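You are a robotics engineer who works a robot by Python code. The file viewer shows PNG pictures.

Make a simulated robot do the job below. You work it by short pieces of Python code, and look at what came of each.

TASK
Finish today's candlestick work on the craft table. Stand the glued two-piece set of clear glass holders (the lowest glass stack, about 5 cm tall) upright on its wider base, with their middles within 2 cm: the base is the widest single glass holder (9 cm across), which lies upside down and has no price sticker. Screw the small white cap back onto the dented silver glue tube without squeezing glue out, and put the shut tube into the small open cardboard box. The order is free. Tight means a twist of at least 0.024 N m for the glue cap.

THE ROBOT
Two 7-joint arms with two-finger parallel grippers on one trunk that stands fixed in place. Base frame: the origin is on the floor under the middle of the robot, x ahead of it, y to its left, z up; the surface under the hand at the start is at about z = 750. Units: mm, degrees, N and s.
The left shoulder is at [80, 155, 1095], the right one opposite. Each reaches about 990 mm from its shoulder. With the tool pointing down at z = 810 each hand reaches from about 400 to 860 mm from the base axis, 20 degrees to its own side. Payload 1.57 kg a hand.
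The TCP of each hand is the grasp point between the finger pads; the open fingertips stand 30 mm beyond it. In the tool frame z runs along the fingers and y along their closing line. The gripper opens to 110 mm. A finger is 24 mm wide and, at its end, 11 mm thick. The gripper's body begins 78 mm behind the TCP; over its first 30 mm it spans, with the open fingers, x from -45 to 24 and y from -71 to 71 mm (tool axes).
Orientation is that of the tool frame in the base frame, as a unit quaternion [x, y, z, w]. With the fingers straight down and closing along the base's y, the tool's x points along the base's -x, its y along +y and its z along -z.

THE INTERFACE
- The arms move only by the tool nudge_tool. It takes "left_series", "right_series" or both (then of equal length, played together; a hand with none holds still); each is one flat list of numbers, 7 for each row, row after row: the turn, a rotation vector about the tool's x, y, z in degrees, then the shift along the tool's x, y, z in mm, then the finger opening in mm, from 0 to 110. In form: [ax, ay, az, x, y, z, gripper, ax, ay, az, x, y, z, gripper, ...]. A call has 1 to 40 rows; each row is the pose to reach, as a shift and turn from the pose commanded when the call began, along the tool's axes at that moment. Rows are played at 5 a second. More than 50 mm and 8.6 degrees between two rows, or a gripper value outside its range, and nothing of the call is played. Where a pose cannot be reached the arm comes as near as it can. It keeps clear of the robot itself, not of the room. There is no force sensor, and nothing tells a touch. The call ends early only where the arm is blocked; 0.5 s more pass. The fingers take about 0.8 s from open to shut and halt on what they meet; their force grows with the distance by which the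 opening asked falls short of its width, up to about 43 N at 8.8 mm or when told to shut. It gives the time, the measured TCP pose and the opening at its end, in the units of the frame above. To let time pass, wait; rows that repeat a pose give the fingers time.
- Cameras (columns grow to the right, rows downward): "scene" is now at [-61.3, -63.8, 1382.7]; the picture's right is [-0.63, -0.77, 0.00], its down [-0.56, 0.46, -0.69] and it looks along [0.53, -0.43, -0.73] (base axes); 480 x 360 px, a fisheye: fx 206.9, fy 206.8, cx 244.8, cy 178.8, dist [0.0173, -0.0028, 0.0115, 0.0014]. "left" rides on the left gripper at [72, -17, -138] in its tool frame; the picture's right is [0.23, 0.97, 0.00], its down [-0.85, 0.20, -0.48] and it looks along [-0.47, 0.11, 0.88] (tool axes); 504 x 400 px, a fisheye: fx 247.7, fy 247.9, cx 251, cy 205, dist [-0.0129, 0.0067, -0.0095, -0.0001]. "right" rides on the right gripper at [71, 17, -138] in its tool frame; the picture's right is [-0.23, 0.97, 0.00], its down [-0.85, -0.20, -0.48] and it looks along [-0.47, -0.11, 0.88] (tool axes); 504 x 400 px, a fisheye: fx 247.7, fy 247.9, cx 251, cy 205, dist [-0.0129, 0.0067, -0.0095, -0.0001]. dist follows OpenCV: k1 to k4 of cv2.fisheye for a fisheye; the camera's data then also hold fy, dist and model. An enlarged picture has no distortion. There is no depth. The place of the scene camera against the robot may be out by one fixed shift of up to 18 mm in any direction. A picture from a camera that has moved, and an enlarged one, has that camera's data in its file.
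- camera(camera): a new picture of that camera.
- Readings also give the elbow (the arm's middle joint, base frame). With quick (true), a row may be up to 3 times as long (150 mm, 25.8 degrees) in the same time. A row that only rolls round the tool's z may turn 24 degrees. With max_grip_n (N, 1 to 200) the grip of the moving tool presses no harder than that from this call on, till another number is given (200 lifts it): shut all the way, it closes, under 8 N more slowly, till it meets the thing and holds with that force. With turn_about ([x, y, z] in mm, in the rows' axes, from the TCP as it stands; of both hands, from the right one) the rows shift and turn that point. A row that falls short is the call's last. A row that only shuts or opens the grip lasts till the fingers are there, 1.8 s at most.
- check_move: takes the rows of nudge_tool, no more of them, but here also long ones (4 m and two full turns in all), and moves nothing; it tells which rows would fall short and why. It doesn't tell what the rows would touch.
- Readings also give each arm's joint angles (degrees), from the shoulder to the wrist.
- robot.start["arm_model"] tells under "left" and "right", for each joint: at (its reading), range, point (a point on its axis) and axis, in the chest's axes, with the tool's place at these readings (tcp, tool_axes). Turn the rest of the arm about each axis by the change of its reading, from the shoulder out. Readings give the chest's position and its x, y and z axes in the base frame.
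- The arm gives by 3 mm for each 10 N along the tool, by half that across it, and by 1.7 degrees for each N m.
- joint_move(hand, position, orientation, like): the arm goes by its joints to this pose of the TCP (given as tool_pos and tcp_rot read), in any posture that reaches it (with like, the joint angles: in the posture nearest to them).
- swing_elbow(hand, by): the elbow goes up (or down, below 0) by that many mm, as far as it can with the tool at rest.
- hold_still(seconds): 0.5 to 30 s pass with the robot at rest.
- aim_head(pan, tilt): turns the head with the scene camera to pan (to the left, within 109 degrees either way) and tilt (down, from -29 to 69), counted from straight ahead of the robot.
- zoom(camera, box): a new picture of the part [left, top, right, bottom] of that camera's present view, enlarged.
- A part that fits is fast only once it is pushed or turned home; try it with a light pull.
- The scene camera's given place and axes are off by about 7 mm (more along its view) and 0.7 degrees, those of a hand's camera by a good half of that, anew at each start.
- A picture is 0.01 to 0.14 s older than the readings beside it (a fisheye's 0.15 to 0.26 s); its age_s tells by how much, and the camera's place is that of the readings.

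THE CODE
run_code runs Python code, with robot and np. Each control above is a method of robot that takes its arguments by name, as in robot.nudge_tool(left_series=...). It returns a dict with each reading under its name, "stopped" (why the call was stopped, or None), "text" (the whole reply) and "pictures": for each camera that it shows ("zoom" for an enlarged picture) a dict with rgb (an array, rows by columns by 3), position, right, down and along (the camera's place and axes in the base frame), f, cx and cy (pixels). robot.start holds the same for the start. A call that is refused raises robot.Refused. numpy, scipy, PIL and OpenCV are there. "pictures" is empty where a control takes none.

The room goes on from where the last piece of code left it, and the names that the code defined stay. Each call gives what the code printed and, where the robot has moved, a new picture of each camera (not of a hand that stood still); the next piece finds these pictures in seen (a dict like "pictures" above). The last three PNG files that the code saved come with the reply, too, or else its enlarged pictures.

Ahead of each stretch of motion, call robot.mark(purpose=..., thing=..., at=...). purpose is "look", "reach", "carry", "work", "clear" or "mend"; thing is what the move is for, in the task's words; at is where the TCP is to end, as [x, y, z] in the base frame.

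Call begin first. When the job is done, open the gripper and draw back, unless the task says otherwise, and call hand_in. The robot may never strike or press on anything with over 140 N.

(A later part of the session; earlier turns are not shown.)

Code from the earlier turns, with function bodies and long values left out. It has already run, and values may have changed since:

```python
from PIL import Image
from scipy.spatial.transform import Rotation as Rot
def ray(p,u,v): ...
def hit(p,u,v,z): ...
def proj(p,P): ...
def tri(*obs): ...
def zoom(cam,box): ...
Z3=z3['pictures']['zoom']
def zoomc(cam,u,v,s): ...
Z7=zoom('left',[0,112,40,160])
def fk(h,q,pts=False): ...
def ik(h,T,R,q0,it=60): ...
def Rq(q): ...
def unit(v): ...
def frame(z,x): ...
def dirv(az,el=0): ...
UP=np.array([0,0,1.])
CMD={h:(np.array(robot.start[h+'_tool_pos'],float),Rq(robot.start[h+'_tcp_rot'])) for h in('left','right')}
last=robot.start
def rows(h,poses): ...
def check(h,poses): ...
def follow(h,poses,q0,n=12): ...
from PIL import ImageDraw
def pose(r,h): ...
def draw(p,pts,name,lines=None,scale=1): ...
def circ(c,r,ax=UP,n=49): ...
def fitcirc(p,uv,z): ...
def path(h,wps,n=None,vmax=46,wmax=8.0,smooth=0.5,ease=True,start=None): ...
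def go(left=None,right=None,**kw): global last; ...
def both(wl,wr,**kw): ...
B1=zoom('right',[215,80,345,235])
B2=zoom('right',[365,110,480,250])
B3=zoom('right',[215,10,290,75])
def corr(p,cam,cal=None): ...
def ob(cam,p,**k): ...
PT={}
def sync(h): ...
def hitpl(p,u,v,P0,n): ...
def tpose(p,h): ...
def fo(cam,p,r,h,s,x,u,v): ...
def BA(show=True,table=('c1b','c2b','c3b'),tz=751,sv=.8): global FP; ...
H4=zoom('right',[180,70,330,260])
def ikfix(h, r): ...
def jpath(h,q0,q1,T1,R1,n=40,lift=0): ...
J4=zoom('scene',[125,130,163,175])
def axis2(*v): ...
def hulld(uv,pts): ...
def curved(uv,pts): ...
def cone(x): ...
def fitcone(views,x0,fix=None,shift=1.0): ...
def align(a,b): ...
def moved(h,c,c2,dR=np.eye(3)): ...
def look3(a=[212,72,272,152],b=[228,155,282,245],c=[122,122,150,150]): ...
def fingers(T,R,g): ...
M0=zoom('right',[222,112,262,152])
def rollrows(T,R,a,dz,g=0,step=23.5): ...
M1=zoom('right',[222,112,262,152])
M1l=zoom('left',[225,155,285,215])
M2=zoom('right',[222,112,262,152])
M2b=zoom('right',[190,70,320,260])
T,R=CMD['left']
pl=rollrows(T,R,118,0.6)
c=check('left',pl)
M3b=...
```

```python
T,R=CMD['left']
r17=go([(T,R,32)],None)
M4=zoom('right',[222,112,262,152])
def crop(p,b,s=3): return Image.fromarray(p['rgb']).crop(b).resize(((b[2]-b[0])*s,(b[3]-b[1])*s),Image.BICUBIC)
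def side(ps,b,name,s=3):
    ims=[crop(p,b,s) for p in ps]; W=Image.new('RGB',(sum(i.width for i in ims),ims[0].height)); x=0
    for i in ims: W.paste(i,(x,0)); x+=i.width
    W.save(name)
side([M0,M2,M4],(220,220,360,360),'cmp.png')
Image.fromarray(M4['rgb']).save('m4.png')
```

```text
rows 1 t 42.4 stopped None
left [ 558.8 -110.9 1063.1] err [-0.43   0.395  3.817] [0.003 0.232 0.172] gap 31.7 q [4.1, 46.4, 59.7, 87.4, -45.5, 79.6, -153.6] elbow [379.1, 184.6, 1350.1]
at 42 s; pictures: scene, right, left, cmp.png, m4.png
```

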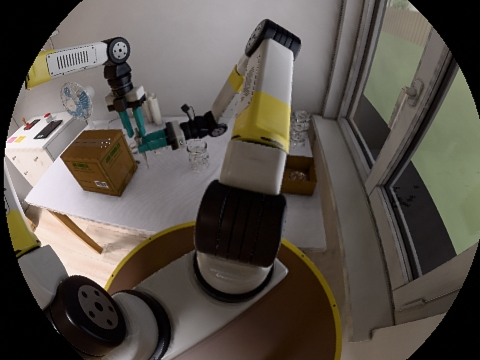

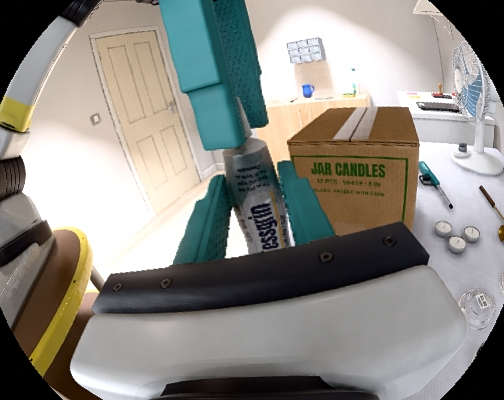

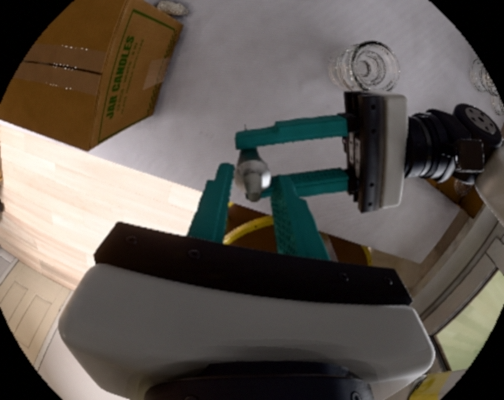

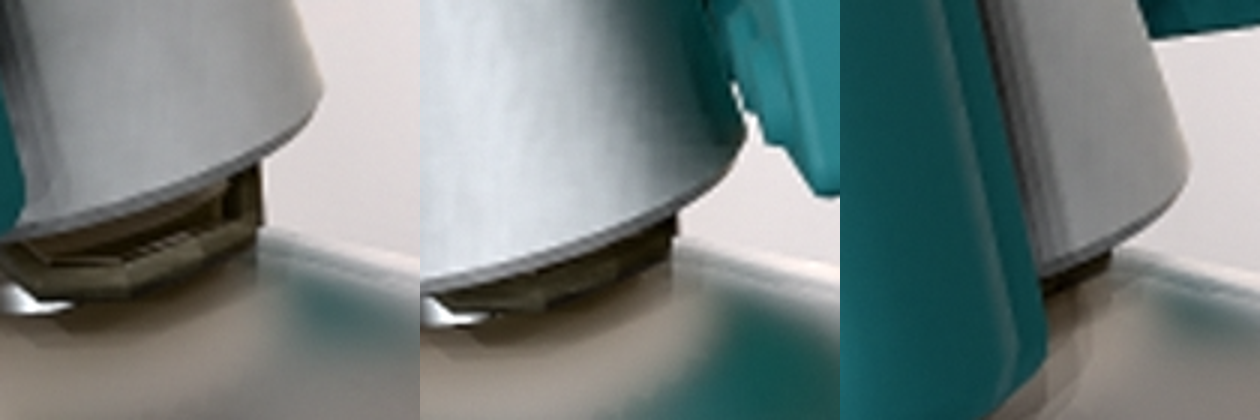

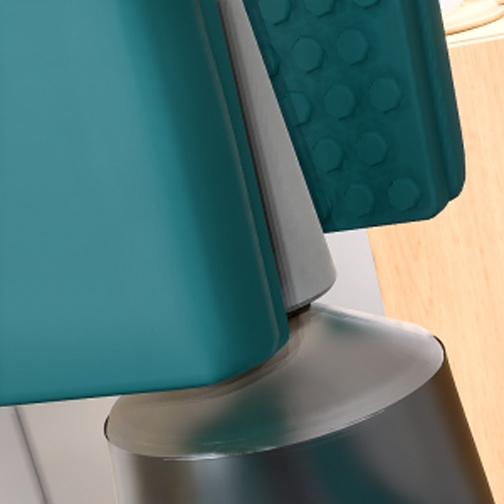

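```python
T,R=CMD['left']
pl=rollrows(T,R,-298,-0.3,g=32)
c=check('left',pl)
if 'every row' in c['text']:
    r18=go(pl,None)
    M5=zoom('right',[222,112,262,152]); M5l=zoom('left',[210,150,300,240])
    kl=corr(M5l,'left'); TL,RL=tpose(M5l,'left')
    draw(kl,[TL+RL[:,2]*z for z in(5,31,38)],'v0.png',fingers(TL,RL,31.7))
    Image.fromarray(M5['rgb']).save('m5.png')
```

```text
every row is in reach
rows 13 t 45.6 stopped None
left [ 558.8 -110.8 1062.8] err [-0.434  0.498  3.217] [0.201 0.158 0.567] gap 31.7 q [-36.3, 32.9, -6.5, 87.6, -5.1, 65.5, 114.7] elbow [280.5, 62.7, 1422.9]
at 46 s; pictures: scene, right, left, v0.png, m5.png
```

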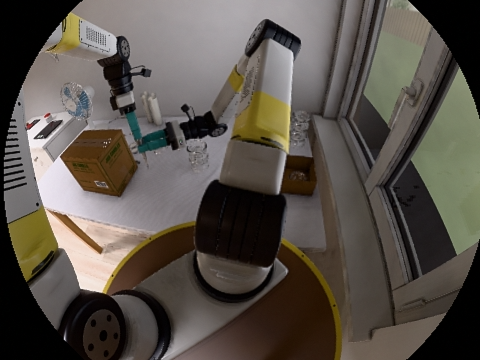

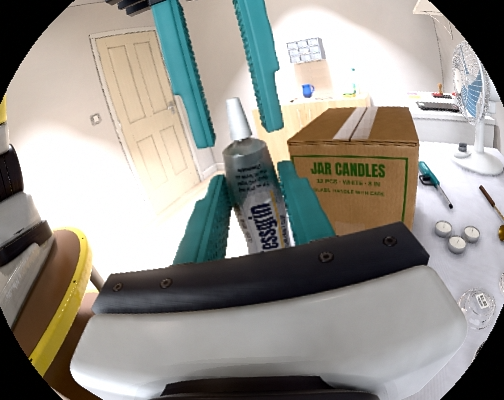

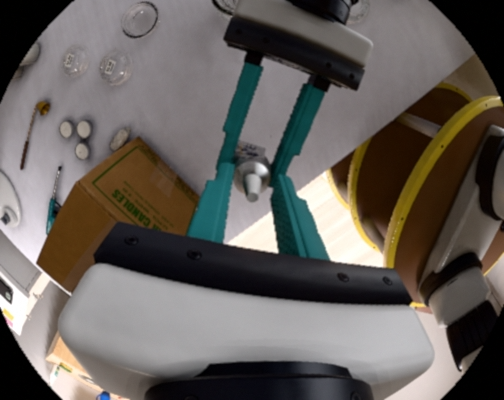

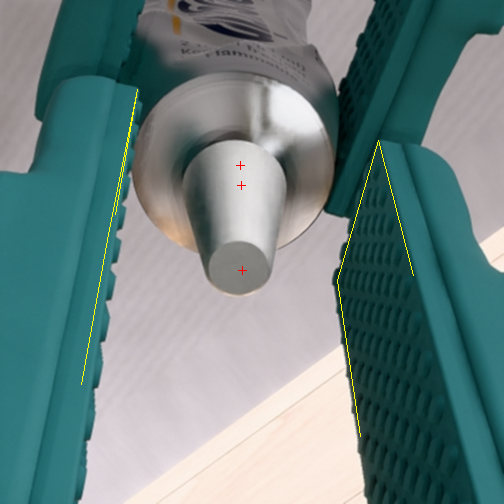

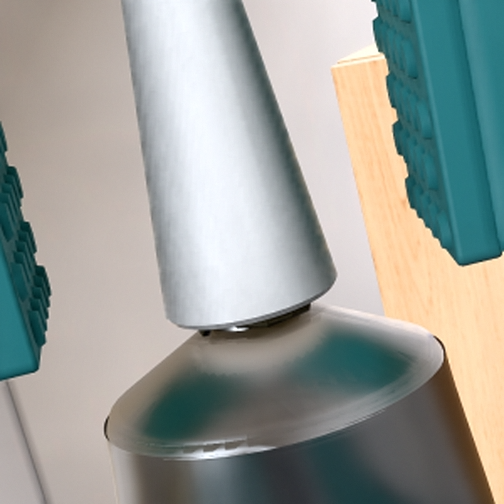

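```python
T,R=CMD['left']; T=T+R@np.array([0,-0.4,0])
r19=go([(T,R,0)]+rollrows(T,R,180,0.6),None,max_grip_n=5)
M6=zoom('right',[222,112,262,152]); M6b=zoom('right',[190,70,320,260])
side([M2,M5,M6],(140,220,360,380),'cmp.png',s=2)
Image.fromarray(M6['rgb']).save('m6.png');Image.fromarray(M6b['rgb']).save('m6b.png')
```

```text
rows 9 t 51.5 stopped None
left [ 561.1 -110.8 1060.8] err [1.478 0.554 1.823] [-0.049  0.097  0.407] gap 13.5 q [-9.6, 36.8, 33.7, 87.5, -28.4, 70.4, -47.8] elbow [331.0, 140.8, 1396.7]
at 52 s; pictures: scene, right, left, cmp.png, m6.png, m6b.png
```

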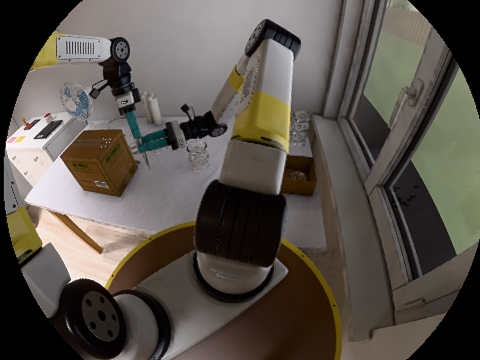

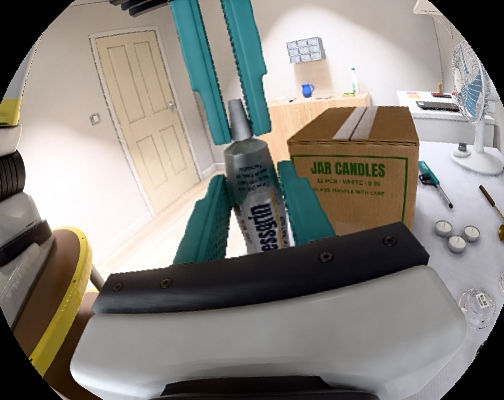

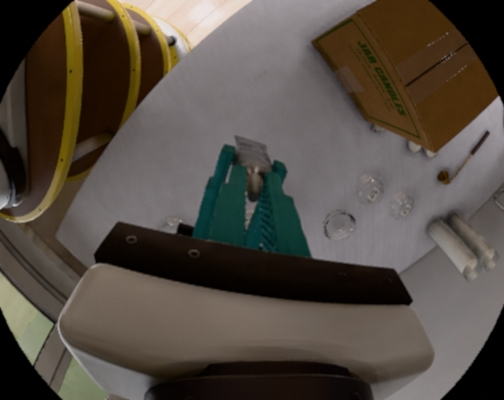

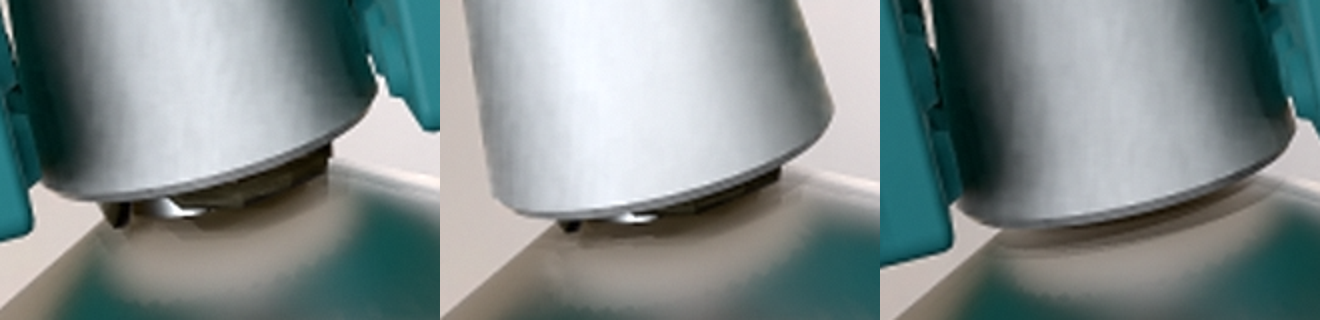

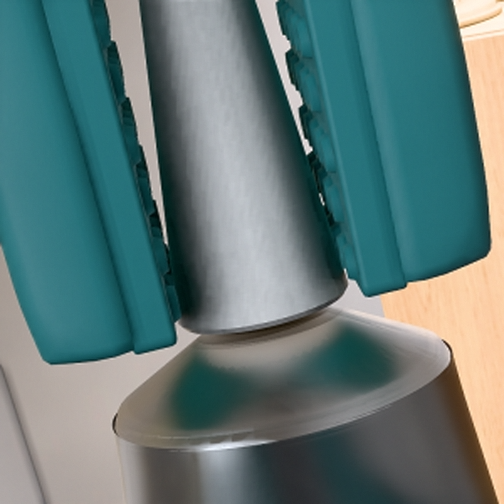

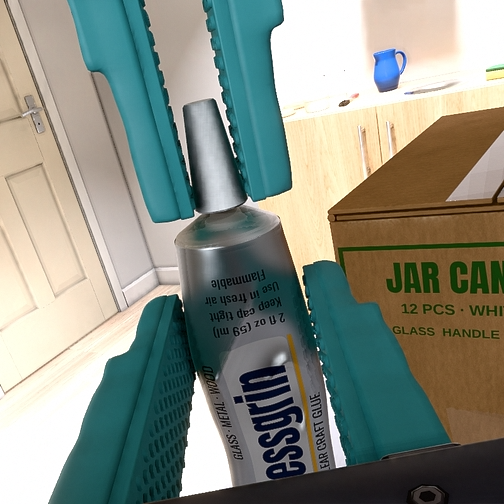

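```python
def grid(p,b,s=5):
    im=crop(p,b,s); d=ImageDraw.Draw(im)
    for x in range((b[0]//10+1)*10,b[2],10): d.line([(x-b[0]+.5)*s,0,(x-b[0]+.5)*s,8],fill=(255,0,0)); d.text(((x-b[0])*s-6,9),str(x),fill=(255,0,0))
    for y in range((b[1]//10+1)*10,b[3],10): d.line([0,(y-b[1]+.5)*s,8,(y-b[1]+.5)*s],fill=(255,0,0)); d.text((10,(y-b[1])*s-3),str(y),fill=(255,0,0))
    return im
W=Image.new('RGB',(1200,900))
for j,p in enumerate((M2,M5,M6)):
    for i,b in enumerate([(145,290,205,350),(300,252,360,312),(85,400,145,460),(405,315,465,375)]):
        W.paste(grid(p,b),(i*300,j*300))
W.save('cmp.png')
side([H4,M2b,M3b,M6b],(170,190,350,470),'cmp2.png',s=2)
```

```text
at 52 s; pictures: cmp.png, cmp2.png
```

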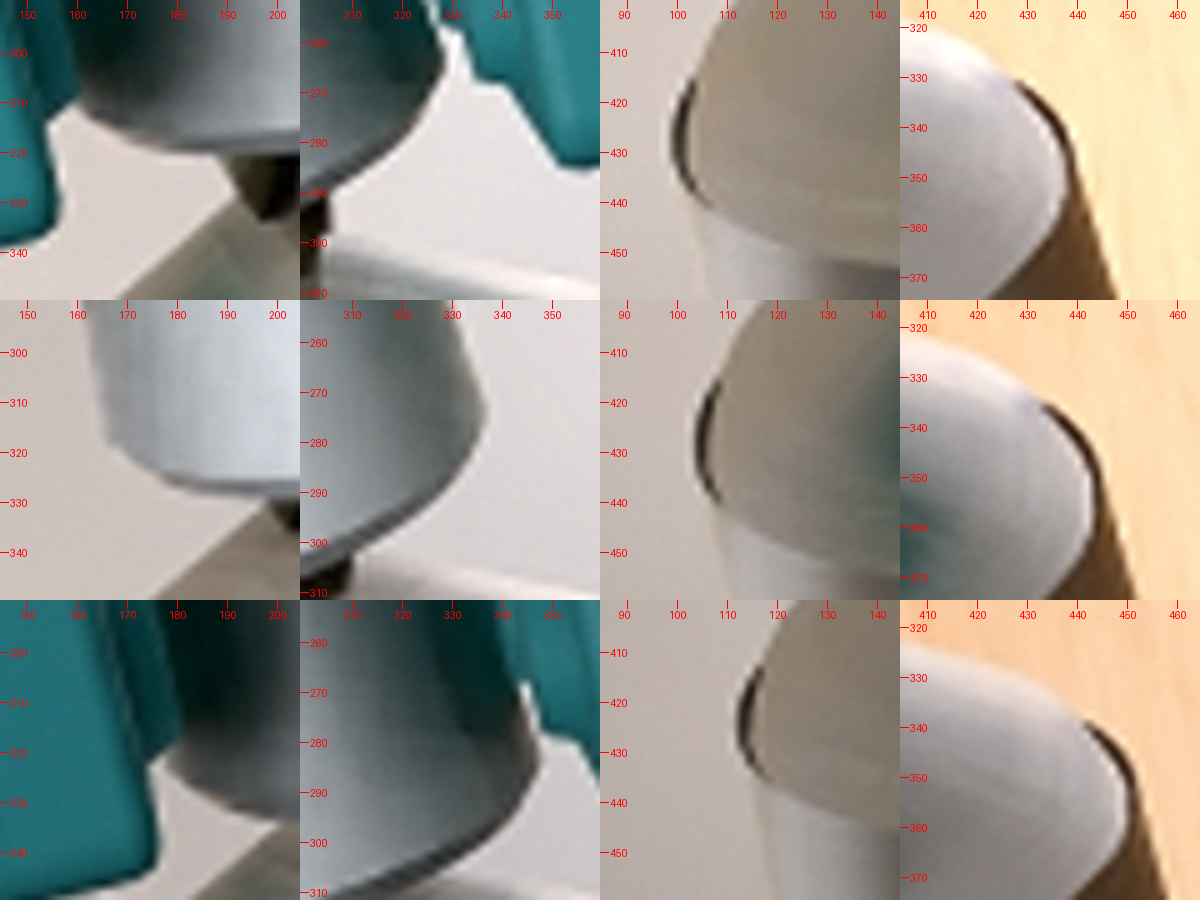

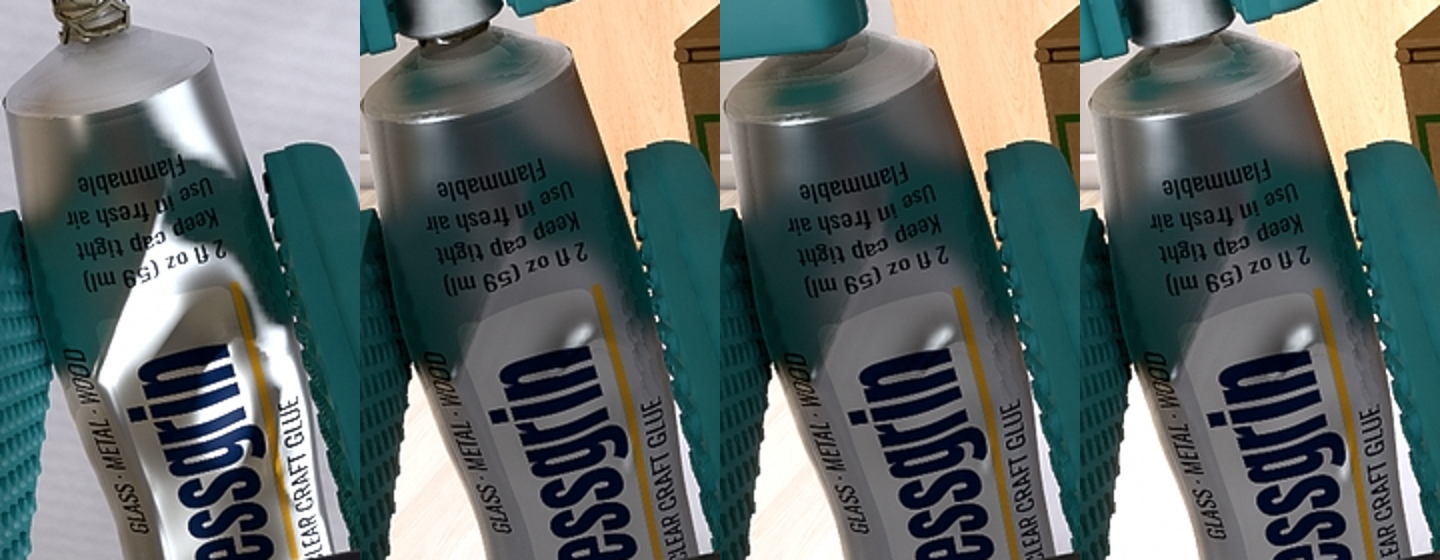

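```python
T,R=CMD['left']
pl=rollrows(T,R,125,0.2)
c=check('left',pl)
if 'every row' in c['text']:
    r20=go(pl,None,max_grip_n=5)
    M7=zoom('right',[222,112,262,152]); M7b=zoom('right',[190,70,320,260]); M7l=zoom('left',[225,155,285,215])
    side([M3b,M6b,M7b],(150,170,370,500),'cmp2.png',s=2); Image.fromarray(M7['rgb']).save('m7.png')
```

```text
every row is in reach
rows 6 t 53.2 stopped None
left [ 559.8 -109.3 1060.1] err [0.181 2.051 1.323] [0.276 0.1   0.464] gap 13.5 q [4.8, 47.2, 61.2, 87.6, -46.8, 80.3, -159.5] elbow [380.0, 186.3, 1341.2]
at 53 s; pictures: scene, right, left, cmp2.png, m7.png
```

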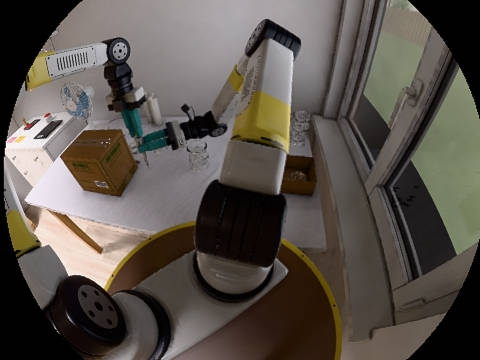

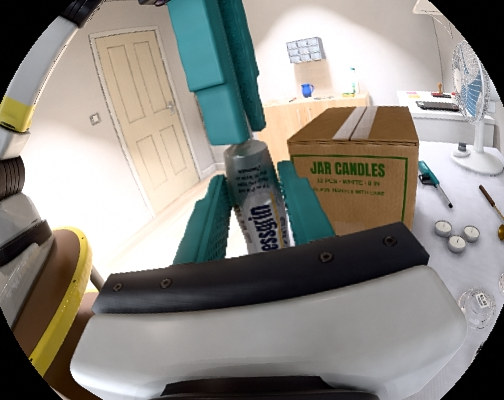

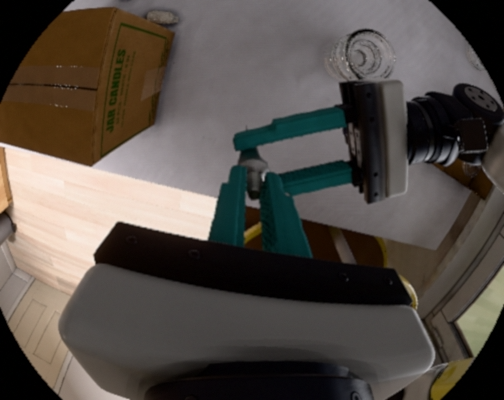

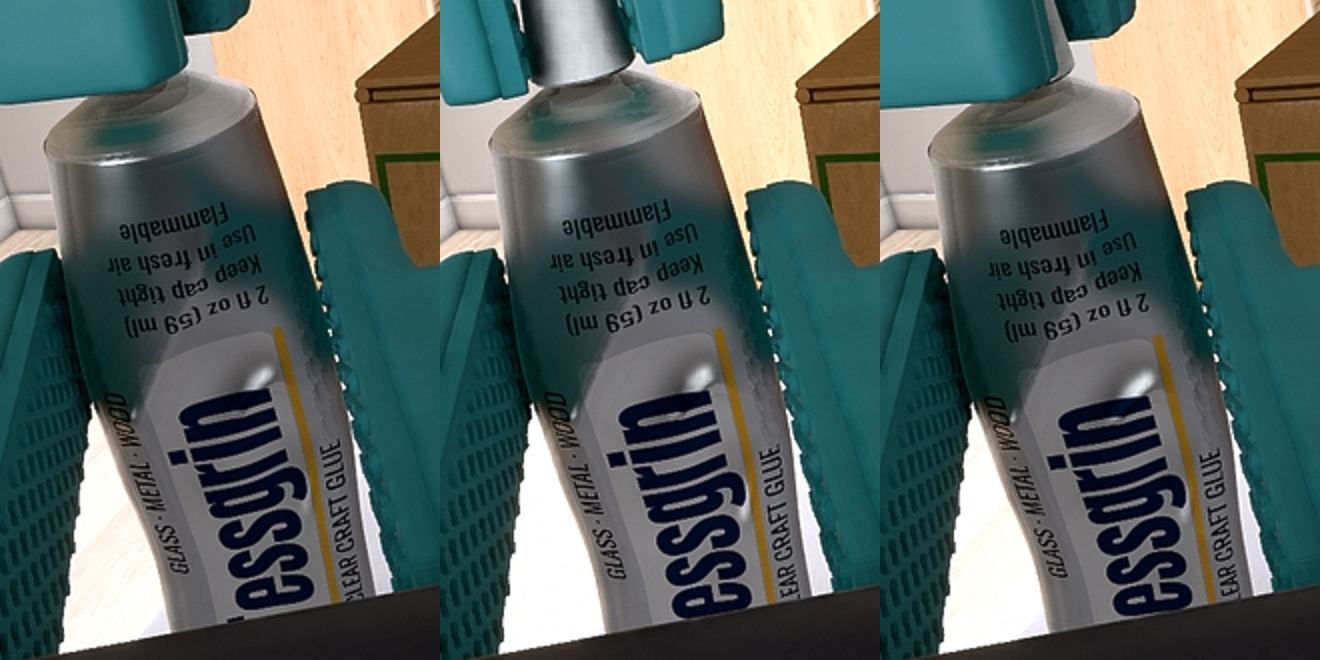

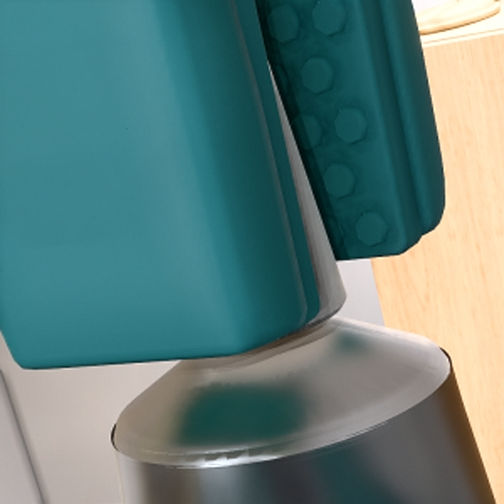

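```python
print(r20['text'])
W=Image.new('RGB',(1200,600))
for j,p in enumerate((M6,M7)):
    for i,b in enumerate([(250,290,310,350),(300,262,360,322),(85,400,145,460),(405,315,465,375)]):
        W.paste(grid(p,b),(i*300,j*300))
W.save('cmp.png')
T,R=CMD['left']
for a_ in(15,25,40): check('left',rollrows(T,R,a_,0))
```

```text
time_s: 53.2
left_tool_pos: [559.8, -109.3, 1060.1]
left_tcp_rot: [0.929, -0.371, -0.01, -0.005]
left_finger_gap: 13.5
left_joint angles: [4.8, 47.2, 61.2, 87.6, -46.8, 80.3, -159.5]
left_elbow: [380.0, 186.3, 1341.2]
right_tool_pos: [554.5, -129.3, 992.7]
right_tcp_rot: [0.56, 0.431, 0.559, -0.433]
right_finger_gap: 37.4
right_joint angles: [50.2, 49.6, 27.6, 113.9, 62.8, 69.3, 24.4]
right_elbow: [299.7, -421.7, 1281.4]
left joints allow a turn about the tool's z of: [20.0, -360.0]
chest position: [84.8, -2.1, 1094.1]
chest axes: [[1.0, 0.0, -0.0035], [0.0, 1.0, 0.0011], [0.0035, -0.0011, 1.0]]
head pan, tilt: [-39.3, 46.6]
every row is in reach
every row is in reach
left hand would fall short: row 2 (row 2: joint 6, 7 at its end (1 is at the shoulder); short by 1.0 mm and 12.0 degrees; another posture of the arm reaches the last pose)
at 53 s; pictures: scene, cmp.png
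```

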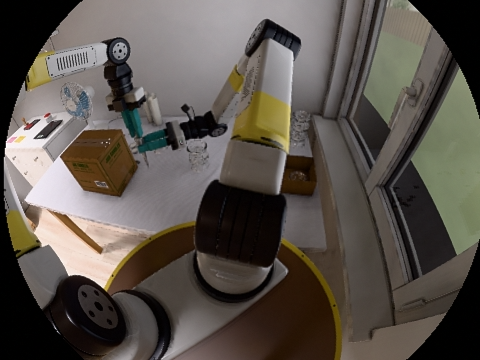

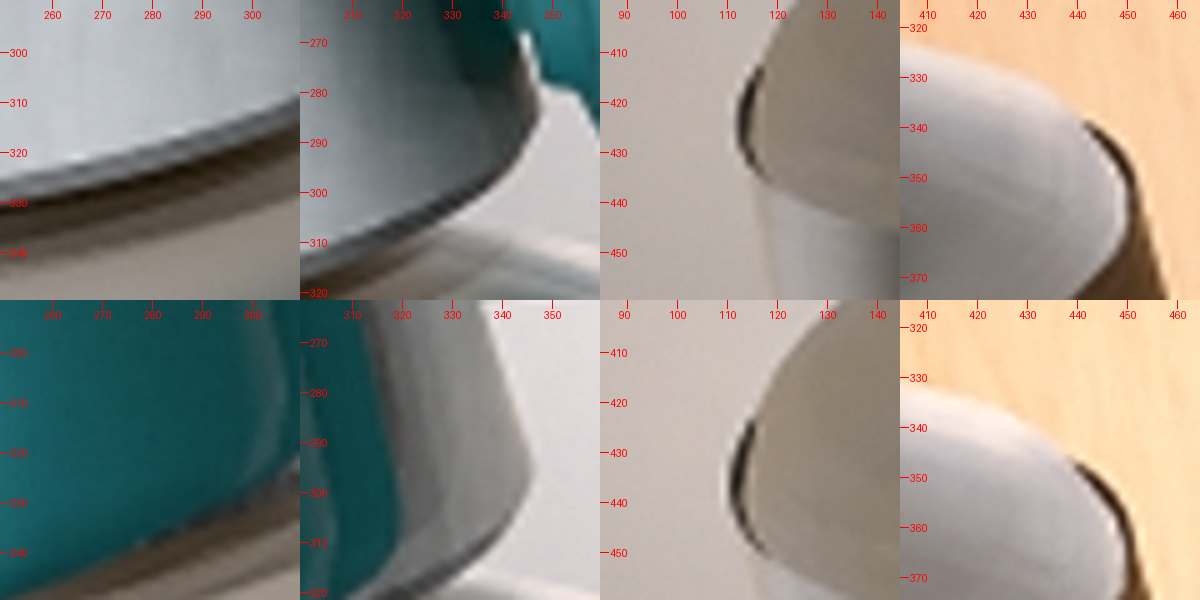

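```python
T,R=CMD['left']
r21=go([(T,R,0)]+rollrows(T,R,22,0,step=8),None,max_grip_n=8)
M8=zoom('right',[222,112,262,152]); M8b=zoom('right',[190,70,320,260])
side([M6b,M7b,M8b],(150,170,370,500),'cmp2.png',s=2)
W=Image.new('RGB',(1200,600))
for j,p in enumerate((M7,M8)):
    for i,b in enumerate([(160,300,220,360),(300,262,360,322),(85,400,145,460),(405,325,465,385)]):
        W.paste(grid(p,b),(i*300,j*300))
W.save('cmp.png')
```

```text
rows 4 t 54.6 stopped None
left [ 559.5 -111.4 1061.1] err [-0.119 -0.049  2.323] [ 0.102 -0.164  0.181] gap 13.2 q [10.5, 61.2, 81.8, 87.9, -63.1, 93.6, -172.2] elbow [427.3, 212.3, 1274.1]
at 55 s; pictures: scene, right, left, cmp2.png, cmp.png
```

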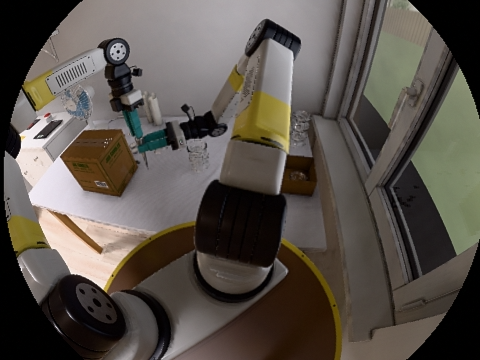

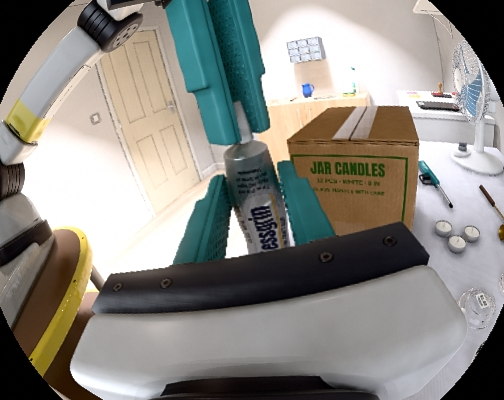

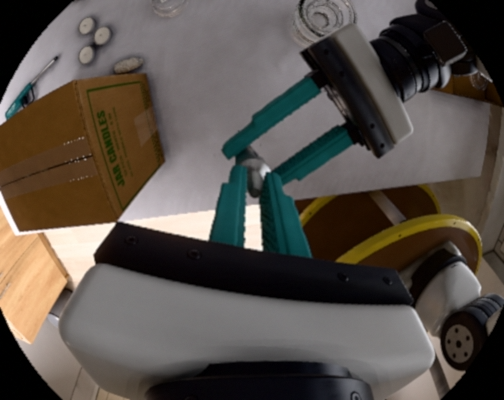

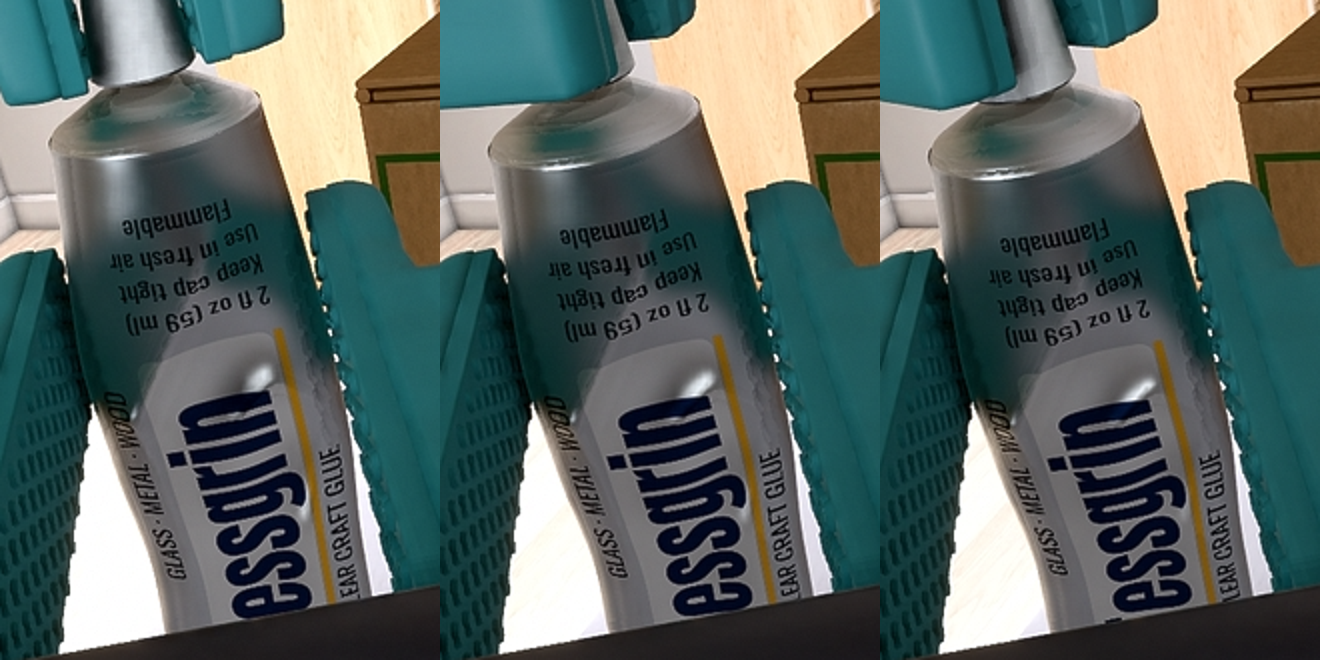

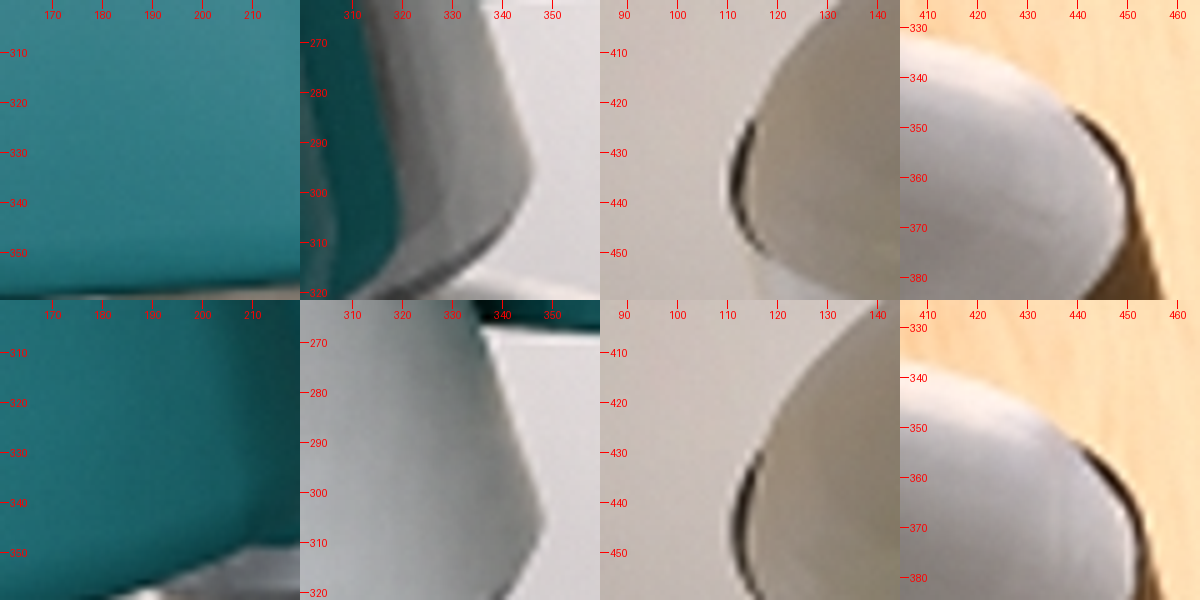

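```python
cB1=corr(B1,'right')
h1=[(179,195),(195,145),(245,122),(292,143),(309,185),(290,235),(243,255),(197,238)]
h2=[(143,347),(160,308),(205,290),(247,310),(259,345),(240,385),(200,399),(160,383)]
cZ3=corr(Z3,'right')
g1=[(197,205),(210,177),(242,166),(272,180),(283,205),(270,233),(240,245),(208,232)]
g2=[(272,272),(285,245),(315,235),(345,247),(353,270),(338,296),(310,305),(282,295)]
for z in(770,778,786): print(z,fitcirc(cB1,h1,z),fitcirc(cZ3,g2,z),'|',fitcirc(cB1,h2,z),fitcirc(cZ3,g1,z))
O=PT['c1'][:2]; eu=unit(PT['c3'][:2]+PT['c4'][:2]-PT['c1'][:2]-PT['c2'][:2]); ev=np.array([-eu[1],eu[0]])
def bx(P): d=np.array(P)[:2]-O; return np.round([d@eu,d@ev],1)
print([bx(PT[c]) for c in('c1','c2','c3','c4')],np.degrees(np.arctan2(eu[1],eu[0])))
print(bx(fitcirc(cB1,h1,778)[0]),bx(fitcirc(cB1,h2,778)[0]))
cB2=corr(B2,'right')
ctop=[(279,195),(295,158),(335,133),(380,128),(402,148),(390,185),(350,215),(305,226),(284,215)]
cbot=[(246,160),(262,138),(295,122),(325,122),(262,208),(250,195)]
cZ7=corr(Z7,'left')
for z in(795,800,805,810): print('c top',z,fitcirc(cB2,ctop,z),fitcirc(cZ7,[(21,215),(50,186),(110,192),(180,235),(218,285),(200,320),(150,326),(80,300),(35,255)],z))
print('c bot',fitcirc(cB2,cbot,753))
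for z in(845,855,865): print('b top',z,fitcirc(cB2,[(116,240),(135,190),(180,158),(225,153),(256,185),(243,228),(200,266),(150,277),(122,262)],z))
print('b bot',fitcirc(cB2,[(41,200),(55,160),(85,136),(120,129),(50,226)],753))
print('a bot',fitcirc(cB2,[(9,320),(22,287),(50,268),(80,263),(20,340)],753))
for z in(880,900,920): print('a top',z,fitcirc(cB2,[(118,388),(150,360),(195,348),(235,358),(248,385),(232,420),(190,447)],z))
print('edge',hit(cB2,437,0,750),hit(cB2,308,228,750),hit(cB2,235,355,750))
print('base',fitcirc(corr(B3,'right'),[(107,260),(130,165),(190,102),(250,87),(320,107),(378,180),(398,280),(370,380),(310,440),(250,452),(170,418),(120,335)],753))
```

```text
770 (array([ 327.687, -515.556]), np.float64(38.6), np.float64(0.57)) (array([ 331.727, -517.684]), np.float64(40.2), np.float64(1.05)) | (array([ 242.686, -572.134]), np.float64(38.6), np.float64(0.41)) (array([ 246.197, -574.161]), np.float64(39.7), np.float64(0.92))
778 (array([ 328.049, -513.695]), np.float64(37.9), np.float64(0.56)) (array([ 326.233, -518.827]), np.float64(39.5), np.float64(1.03)) | (array([ 244.631, -569.22 ]), np.float64(37.9), np.float64(0.4)) (array([ 242.199, -574.317]), np.float64(39.0), np.float64(0.91))
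786 (array([ 328.412, -511.834]), np.float64(37.2), np.float64(0.55)) (array([ 320.74, -519.97]), np.float64(38.8), np.float64(1.01)) | (array([ 246.575, -566.306]), np.float64(37.2), np.float64(0.4)) (array([ 238.2  , -574.473]), np.float64(38.3), np.float64(0.89))
[array([0., 0.]), array([  1.1, 137.5]), array([219.4,  -0.5]), array([219.6, 138. ])] -137.35446501949866
[58.1 76. ] [157.   60.3]
c top 795 (array([ 625.03 , -793.941]), np.float64(40.9), np.float64(2.34)) (array([ 628.528, -800.689]), np.float64(44.3), np.float64(4.02))
c top 800 (array([ 621.599, -789.268]), np.float64(40.4), np.float64(2.32)) (array([ 626.482, -793.19 ]), np.float64(43.8), np.float64(3.98))
c top 805 (array([ 618.167, -784.595]), np.float64(39.8), np.float64(2.29)) (array([ 624.435, -785.692]), np.float64(43.3), np.float64(3.94))
c top 810 (array([ 614.736, -779.923]), np.float64(39.3), np.float64(2.26)) (array([ 622.389, -778.193]), np.float64(42.9), np.float64(3.9))
c bot (array([ 625.372, -789.557]), np.float64(35.6), np.float64(1.86))
b top 845 (array([ 503.411, -701.363]), np.float64(45.6), np.float64(0.58))
b top 855 (array([ 499.008, -693.31 ]), np.float64(44.3), np.float64(0.56))
b top 865 (array([ 494.605, -685.256]), np.float64(43.0), np.float64(0.55))
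b bot (array([ 499.912, -693.044]), np.float64(45.7), np.float64(0.29))
a bot (array([ 420.235, -777.965]), np.float64(45.8), np.float64(0.47))
a top 880 (array([ 423.616, -816.362]), np.float64(52.7), np.float64(1.0))
a top 900 (array([ 418.836, -791.302]), np.float64(49.4), np.float64(0.94))
a top 920 (array([ 414.055, -766.241]), np.float64(46.1), np.float64(0.88))
edge [ 746.136 -744.669  750.   ] [ 622.957 -865.984  750.   ] [ 526.635 -959.175  750.   ]
base (array([ 401.182, -367.104]), np.float64(46.1), np.float64(0.53))
at 55 s; pictures: none, as the robot has not moved
```

```python
J7=zoom('scene',[125,130,163,175])
side([J4,J7],(60,0,400,440),'cmp.png',s=2)
print(J4['f'],J7['f'])
```

```text
1790.6 1790.6
at 55 s; pictures: cmp.png
```

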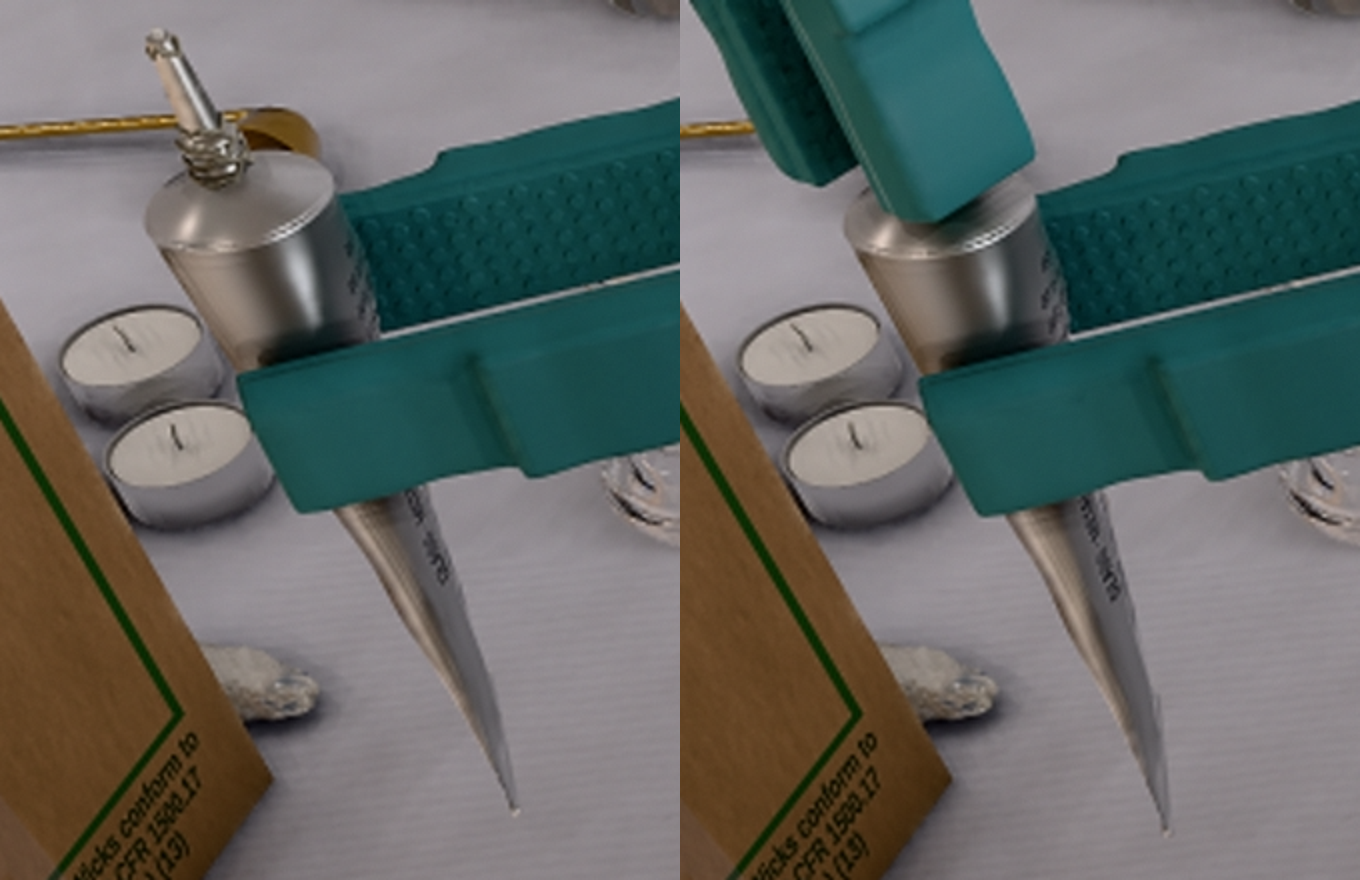

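```python
T,R=CMD['left']
Rl=R@Rot.from_rotvec([0,0,-45],degrees=True).as_matrix()
pl=[(T,R,40)]+path('left',[(T+UP*55,R@Rot.from_rotvec([0,0,-8],degrees=True).as_matrix(),60),(np.array([530,0,1150.]),Rl,80)],start=(T,R,40))
Rbox=frame(dirv(33.7,-88.7),dirv(33.7)); Tbox=np.array([289,-541,811.])
q0=np.array(last['right_joint angles'])
q1,e=ik('right',Tbox+UP*95,Rbox,[45,20,0,120,0,40,90]); print(q1,e)
for T_,R_,g in jpath('right',q0,q1,Tbox+UP*95,Rbox,n=8,lift=20): print(np.round(T_),'x',np.round(R_[:,0],2),'tail',np.round(T_+R_@[-95,0,30]),'cap',np.round(T_+R_@[62,0,16]),'cam',np.round(T_+R_@[72,17,-138]))
pr=path('right',jpath('right',q0,q1,Tbox+UP*95,Rbox,lift=20),smooth=0)
pr=[(CMD['right'][0],CMD['right'][1],0)]*3+pr
n=len(pr); plx=pl+[pl[-1]]*(n-len(pl))
c=robot.check_move(left_series=rows('left',plx),right_series=rows('right',pr)); print(c['text'],len(pl),len(pr))
```

```text
[ 55.742  20.471  -6.937 119.24   -1.051  32.449  84.997] 0.0006993412376589685
[ 529. -164.  965.] x [0.13 0.18 0.97] tail [ 523. -153.  866.] cap [ 541. -138. 1022.] cam [ 524. -287. 1062.]
[ 502. -207.  938.] x [0.26 0.35 0.9 ] tail [ 483. -213.  841.] cap [ 522. -171.  988.] cam [ 510. -310. 1056.]
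[ 473. -257.  917.] x [0.39 0.49 0.78] tail [ 441. -280.  825.] cap [ 499. -214.  956.] cam [ 492. -338. 1050.]
[ 441. -313.  901.] x [0.5  0.59 0.63] tail [ 398. -349.  819.] cap [ 474. -266.  929.] cam [ 472. -370. 1044.]
[ 406. -372.  892.] x [0.6  0.64 0.47] tail [ 352. -417.  822.] cap [ 446. -324.  908.] cam [ 448. -406. 1039.]
[ 369. -431.  889.] x [0.69 0.65 0.31] tail [ 306. -482.  832.] cap [ 414. -385.  894.] cam [ 420. -444. 1037.]
[ 330. -488.  894.] x [0.77 0.62 0.15] tail [ 259. -542.  850.] cap [ 379. -447.  888.] cam [ 389. -481. 1039.]
[ 289. -541.  906.] x [0.83 0.55 0.02] tail [ 211. -593.  874.] cap [ 341. -506.  891.] cam [ 356. -517. 1046.]
every row is in reach 8 17
at 55 s; pictures: scene
```

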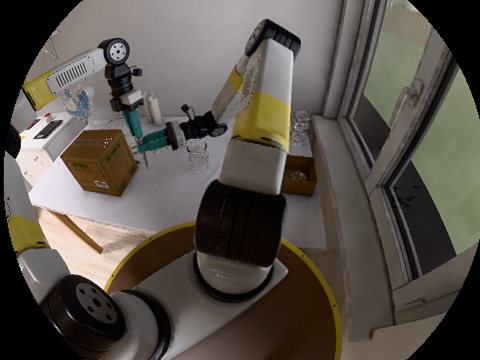

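```python
W=jpath('right',q0,q1,Tbox+UP*95,Rbox,lift=65)
print(min((T_+R_@[-95,0,30])[2] for T_,R_,g in W))
pr=[(CMD['right'][0],CMD['right'][1],0)]*4+path('right',W,smooth=0)
n=len(pr); plx=pl+[pl[-1]]*(n-len(pl))
c=robot.check_move(left_series=rows('left',plx),right_series=rows('right',pr)); print(c['text'])
if 'every row' in c['text']:
    robot.mark(purpose='clear',thing='small white cap',at=[530.,0.,1150.])
    r22=go(pl[:3],None)
    N1=zoom('right',[222,112,262,152]); N1b=zoom('right',[190,70,320,260])
    Image.fromarray(N1['rgb']).save('n1.png'); Image.fromarray(N1b['rgb']).save('n1b.png')
```

```text
863.2467172750618
every row is in reach
rows 3 t 56.1 stopped None
left [ 556.3 -101.1 1114.7] err [-0.644  0.194  1.156] [-0.164 -0.243  0.248] gap 60.0 q [10.6, 56.4, 83.4, 84.2, -58.7, 97.0, -164.1] elbow [410.3, 213.1, 1298.9]
at 56 s; pictures: scene, right, left, n1.png, n1b.png
```

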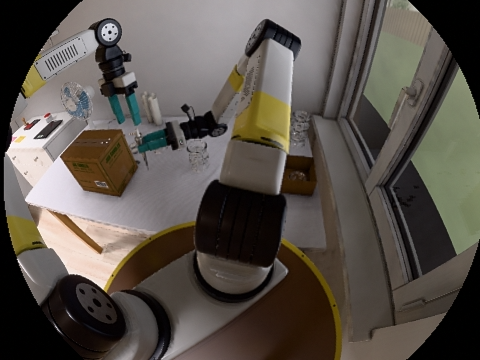

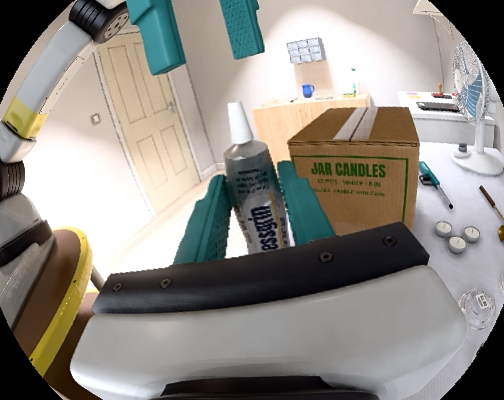

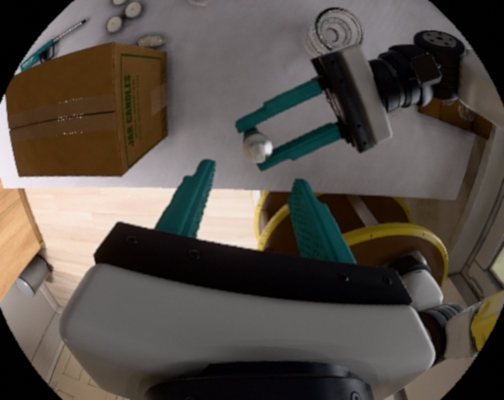

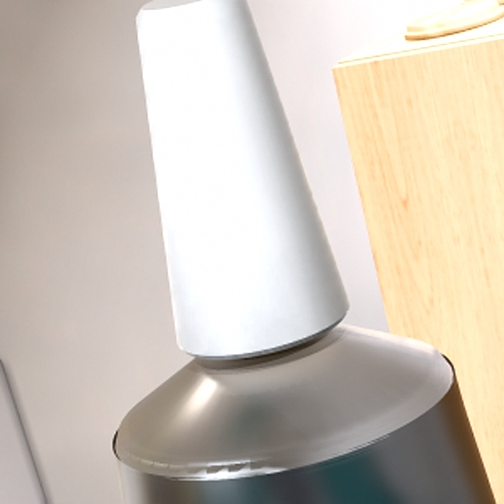

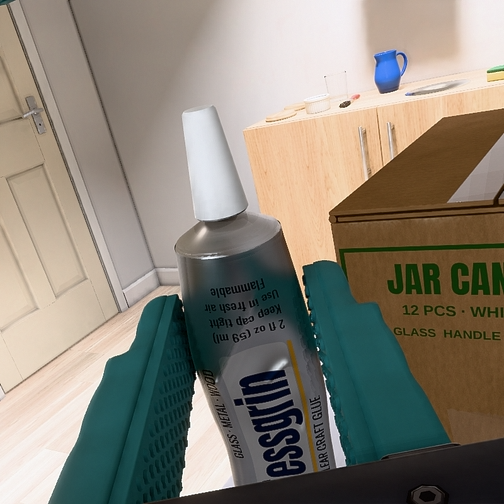

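```python
pr=path('right',W,smooth=0); plx=pl[3:]; plx=plx+[plx[-1]]*(len(pr)-len(plx))
c=robot.check_move(left_series=rows('left',plx),right_series=rows('right',pr)); print(c['text'])
if 'every row' in c['text']:
    robot.mark(purpose='carry',thing='shut glue tube into the small open cardboard box',at=[float(v) for v in Tbox])
    r23=go(plx,pr)
    Q1=zoom('right',[160,60,370,270]); Q2=zoom('right',[395,60,504,260])
```

```text
every row is in reach
rows 14 t 59.2 stopped None
left [ 531.1    3.2 1152.2] err [1.1 3.2 2.2] [0.065 0.164 0.139] gap 79.4 q [27.9, 44.9, 86.5, 93.6, -48.9, 94.0, -138.6] elbow [339.5, 293.9, 1351.2]
right [ 289.5 -539.9  906.9] err [0.5 1.1 0.9] [-0.202  0.161 -0.094] gap 37.4 q [44.6, 20.6, -20.1, 119.9, 7.5, 32.6, 77.1] elbow [193.7, -337.9, 1422.7]
at 59 s; pictures: scene, right, left, 164_zoom.png, 165_zoom.png
```

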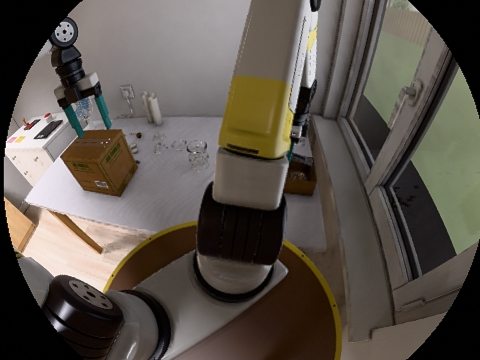

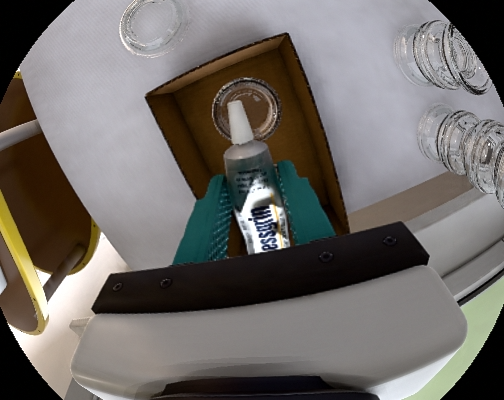

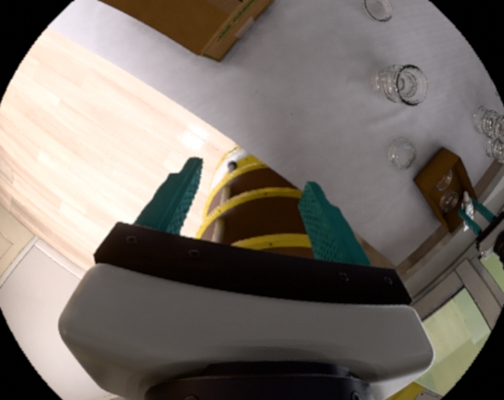

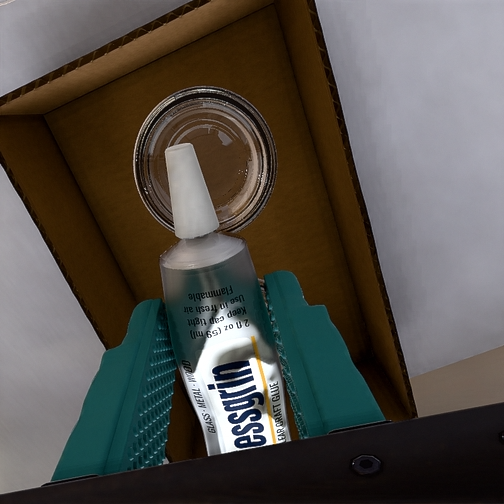

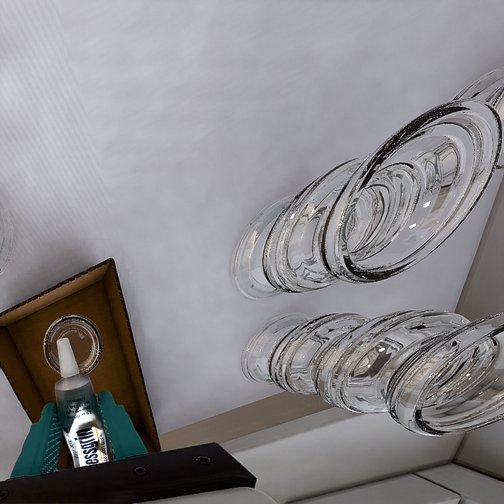

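```python
cQ=corr(Q1,'right')
k1=[(133,165),(150,115),(203,86),(255,105),(277,155),(265,205),(235,232),(160,222)]
for z in(770,775,780,785): print(z,fitcirc(cQ,k1,z),fitcirc(cB1,h1,z),fitcirc(cZ3,g2,z))
Q3=zoom('left',[430,170,500,250]); cl=corr(Q3,'left')
TR,RR=tpose(Q1,'right')
draw(cl,[TR+RR@np.array(v) for v in([-95,21,29.5],[-95,-21,29.5],[60,1,15.5])],'v0.png',fingers(TR,RR,37.4))
print(TR-CMD['right'][0])
print('shoulder width now',np.linalg.norm(hitpl(cQ,161,258,TR+RR[:,2]*18.4,RR[:,2])-hitpl(cQ,246,241,TR+RR[:,2]*18.4,RR[:,2])))
cN=corr(N1b,'right');T_,R_=tpose(N1b,'right')
print('before',np.linalg.norm(hitpl(cN,175,250,T_+R_[:,2]*18.4,R_[:,2])-hitpl(cN,281,226,T_+R_[:,2]*18.4,R_[:,2])))
print(RR.T@(hitpl(cQ,179,145,TR+RR[:,2]*15.5,RR[:,2])-TR),R_.T@(hitpl(cN,198,109,T_+R_[:,2]*15.5,R_[:,2])-T_))
```

```text
770 (array([ 324.223, -519.437]), np.float64(38.7), np.float64(0.39)) (array([ 327.687, -515.556]), np.float64(38.6), np.float64(0.57)) (array([ 331.727, -517.684]), np.float64(40.2), np.float64(1.05))
775 (array([ 324.765, -519.337]), np.float64(38.0), np.float64(0.39)) (array([ 327.913, -514.393]), np.float64(38.2), np.float64(0.57)) (array([ 328.294, -518.398]), np.float64(39.7), np.float64(1.04))
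780 (array([ 325.307, -519.237]), np.float64(37.3), np.float64(0.38)) (array([ 328.14, -513.23]), np.float64(37.7), np.float64(0.56)) (array([ 324.86 , -519.113]), np.float64(39.3), np.float64(1.03))
785 (array([ 325.848, -519.136]), np.float64(36.6), np.float64(0.37)) (array([ 328.366, -512.067]), np.float64(37.3), np.float64(0.55)) (array([ 321.426, -519.827]), np.float64(38.9), np.float64(1.02))
[-1.468  1.43   1.187]
shoulder width now 28.95005144309895
before 29.854721833378573
[61.759  2.966 15.5  ] [61.441  2.608 15.5  ]
at 59 s; pictures: v0.png
```

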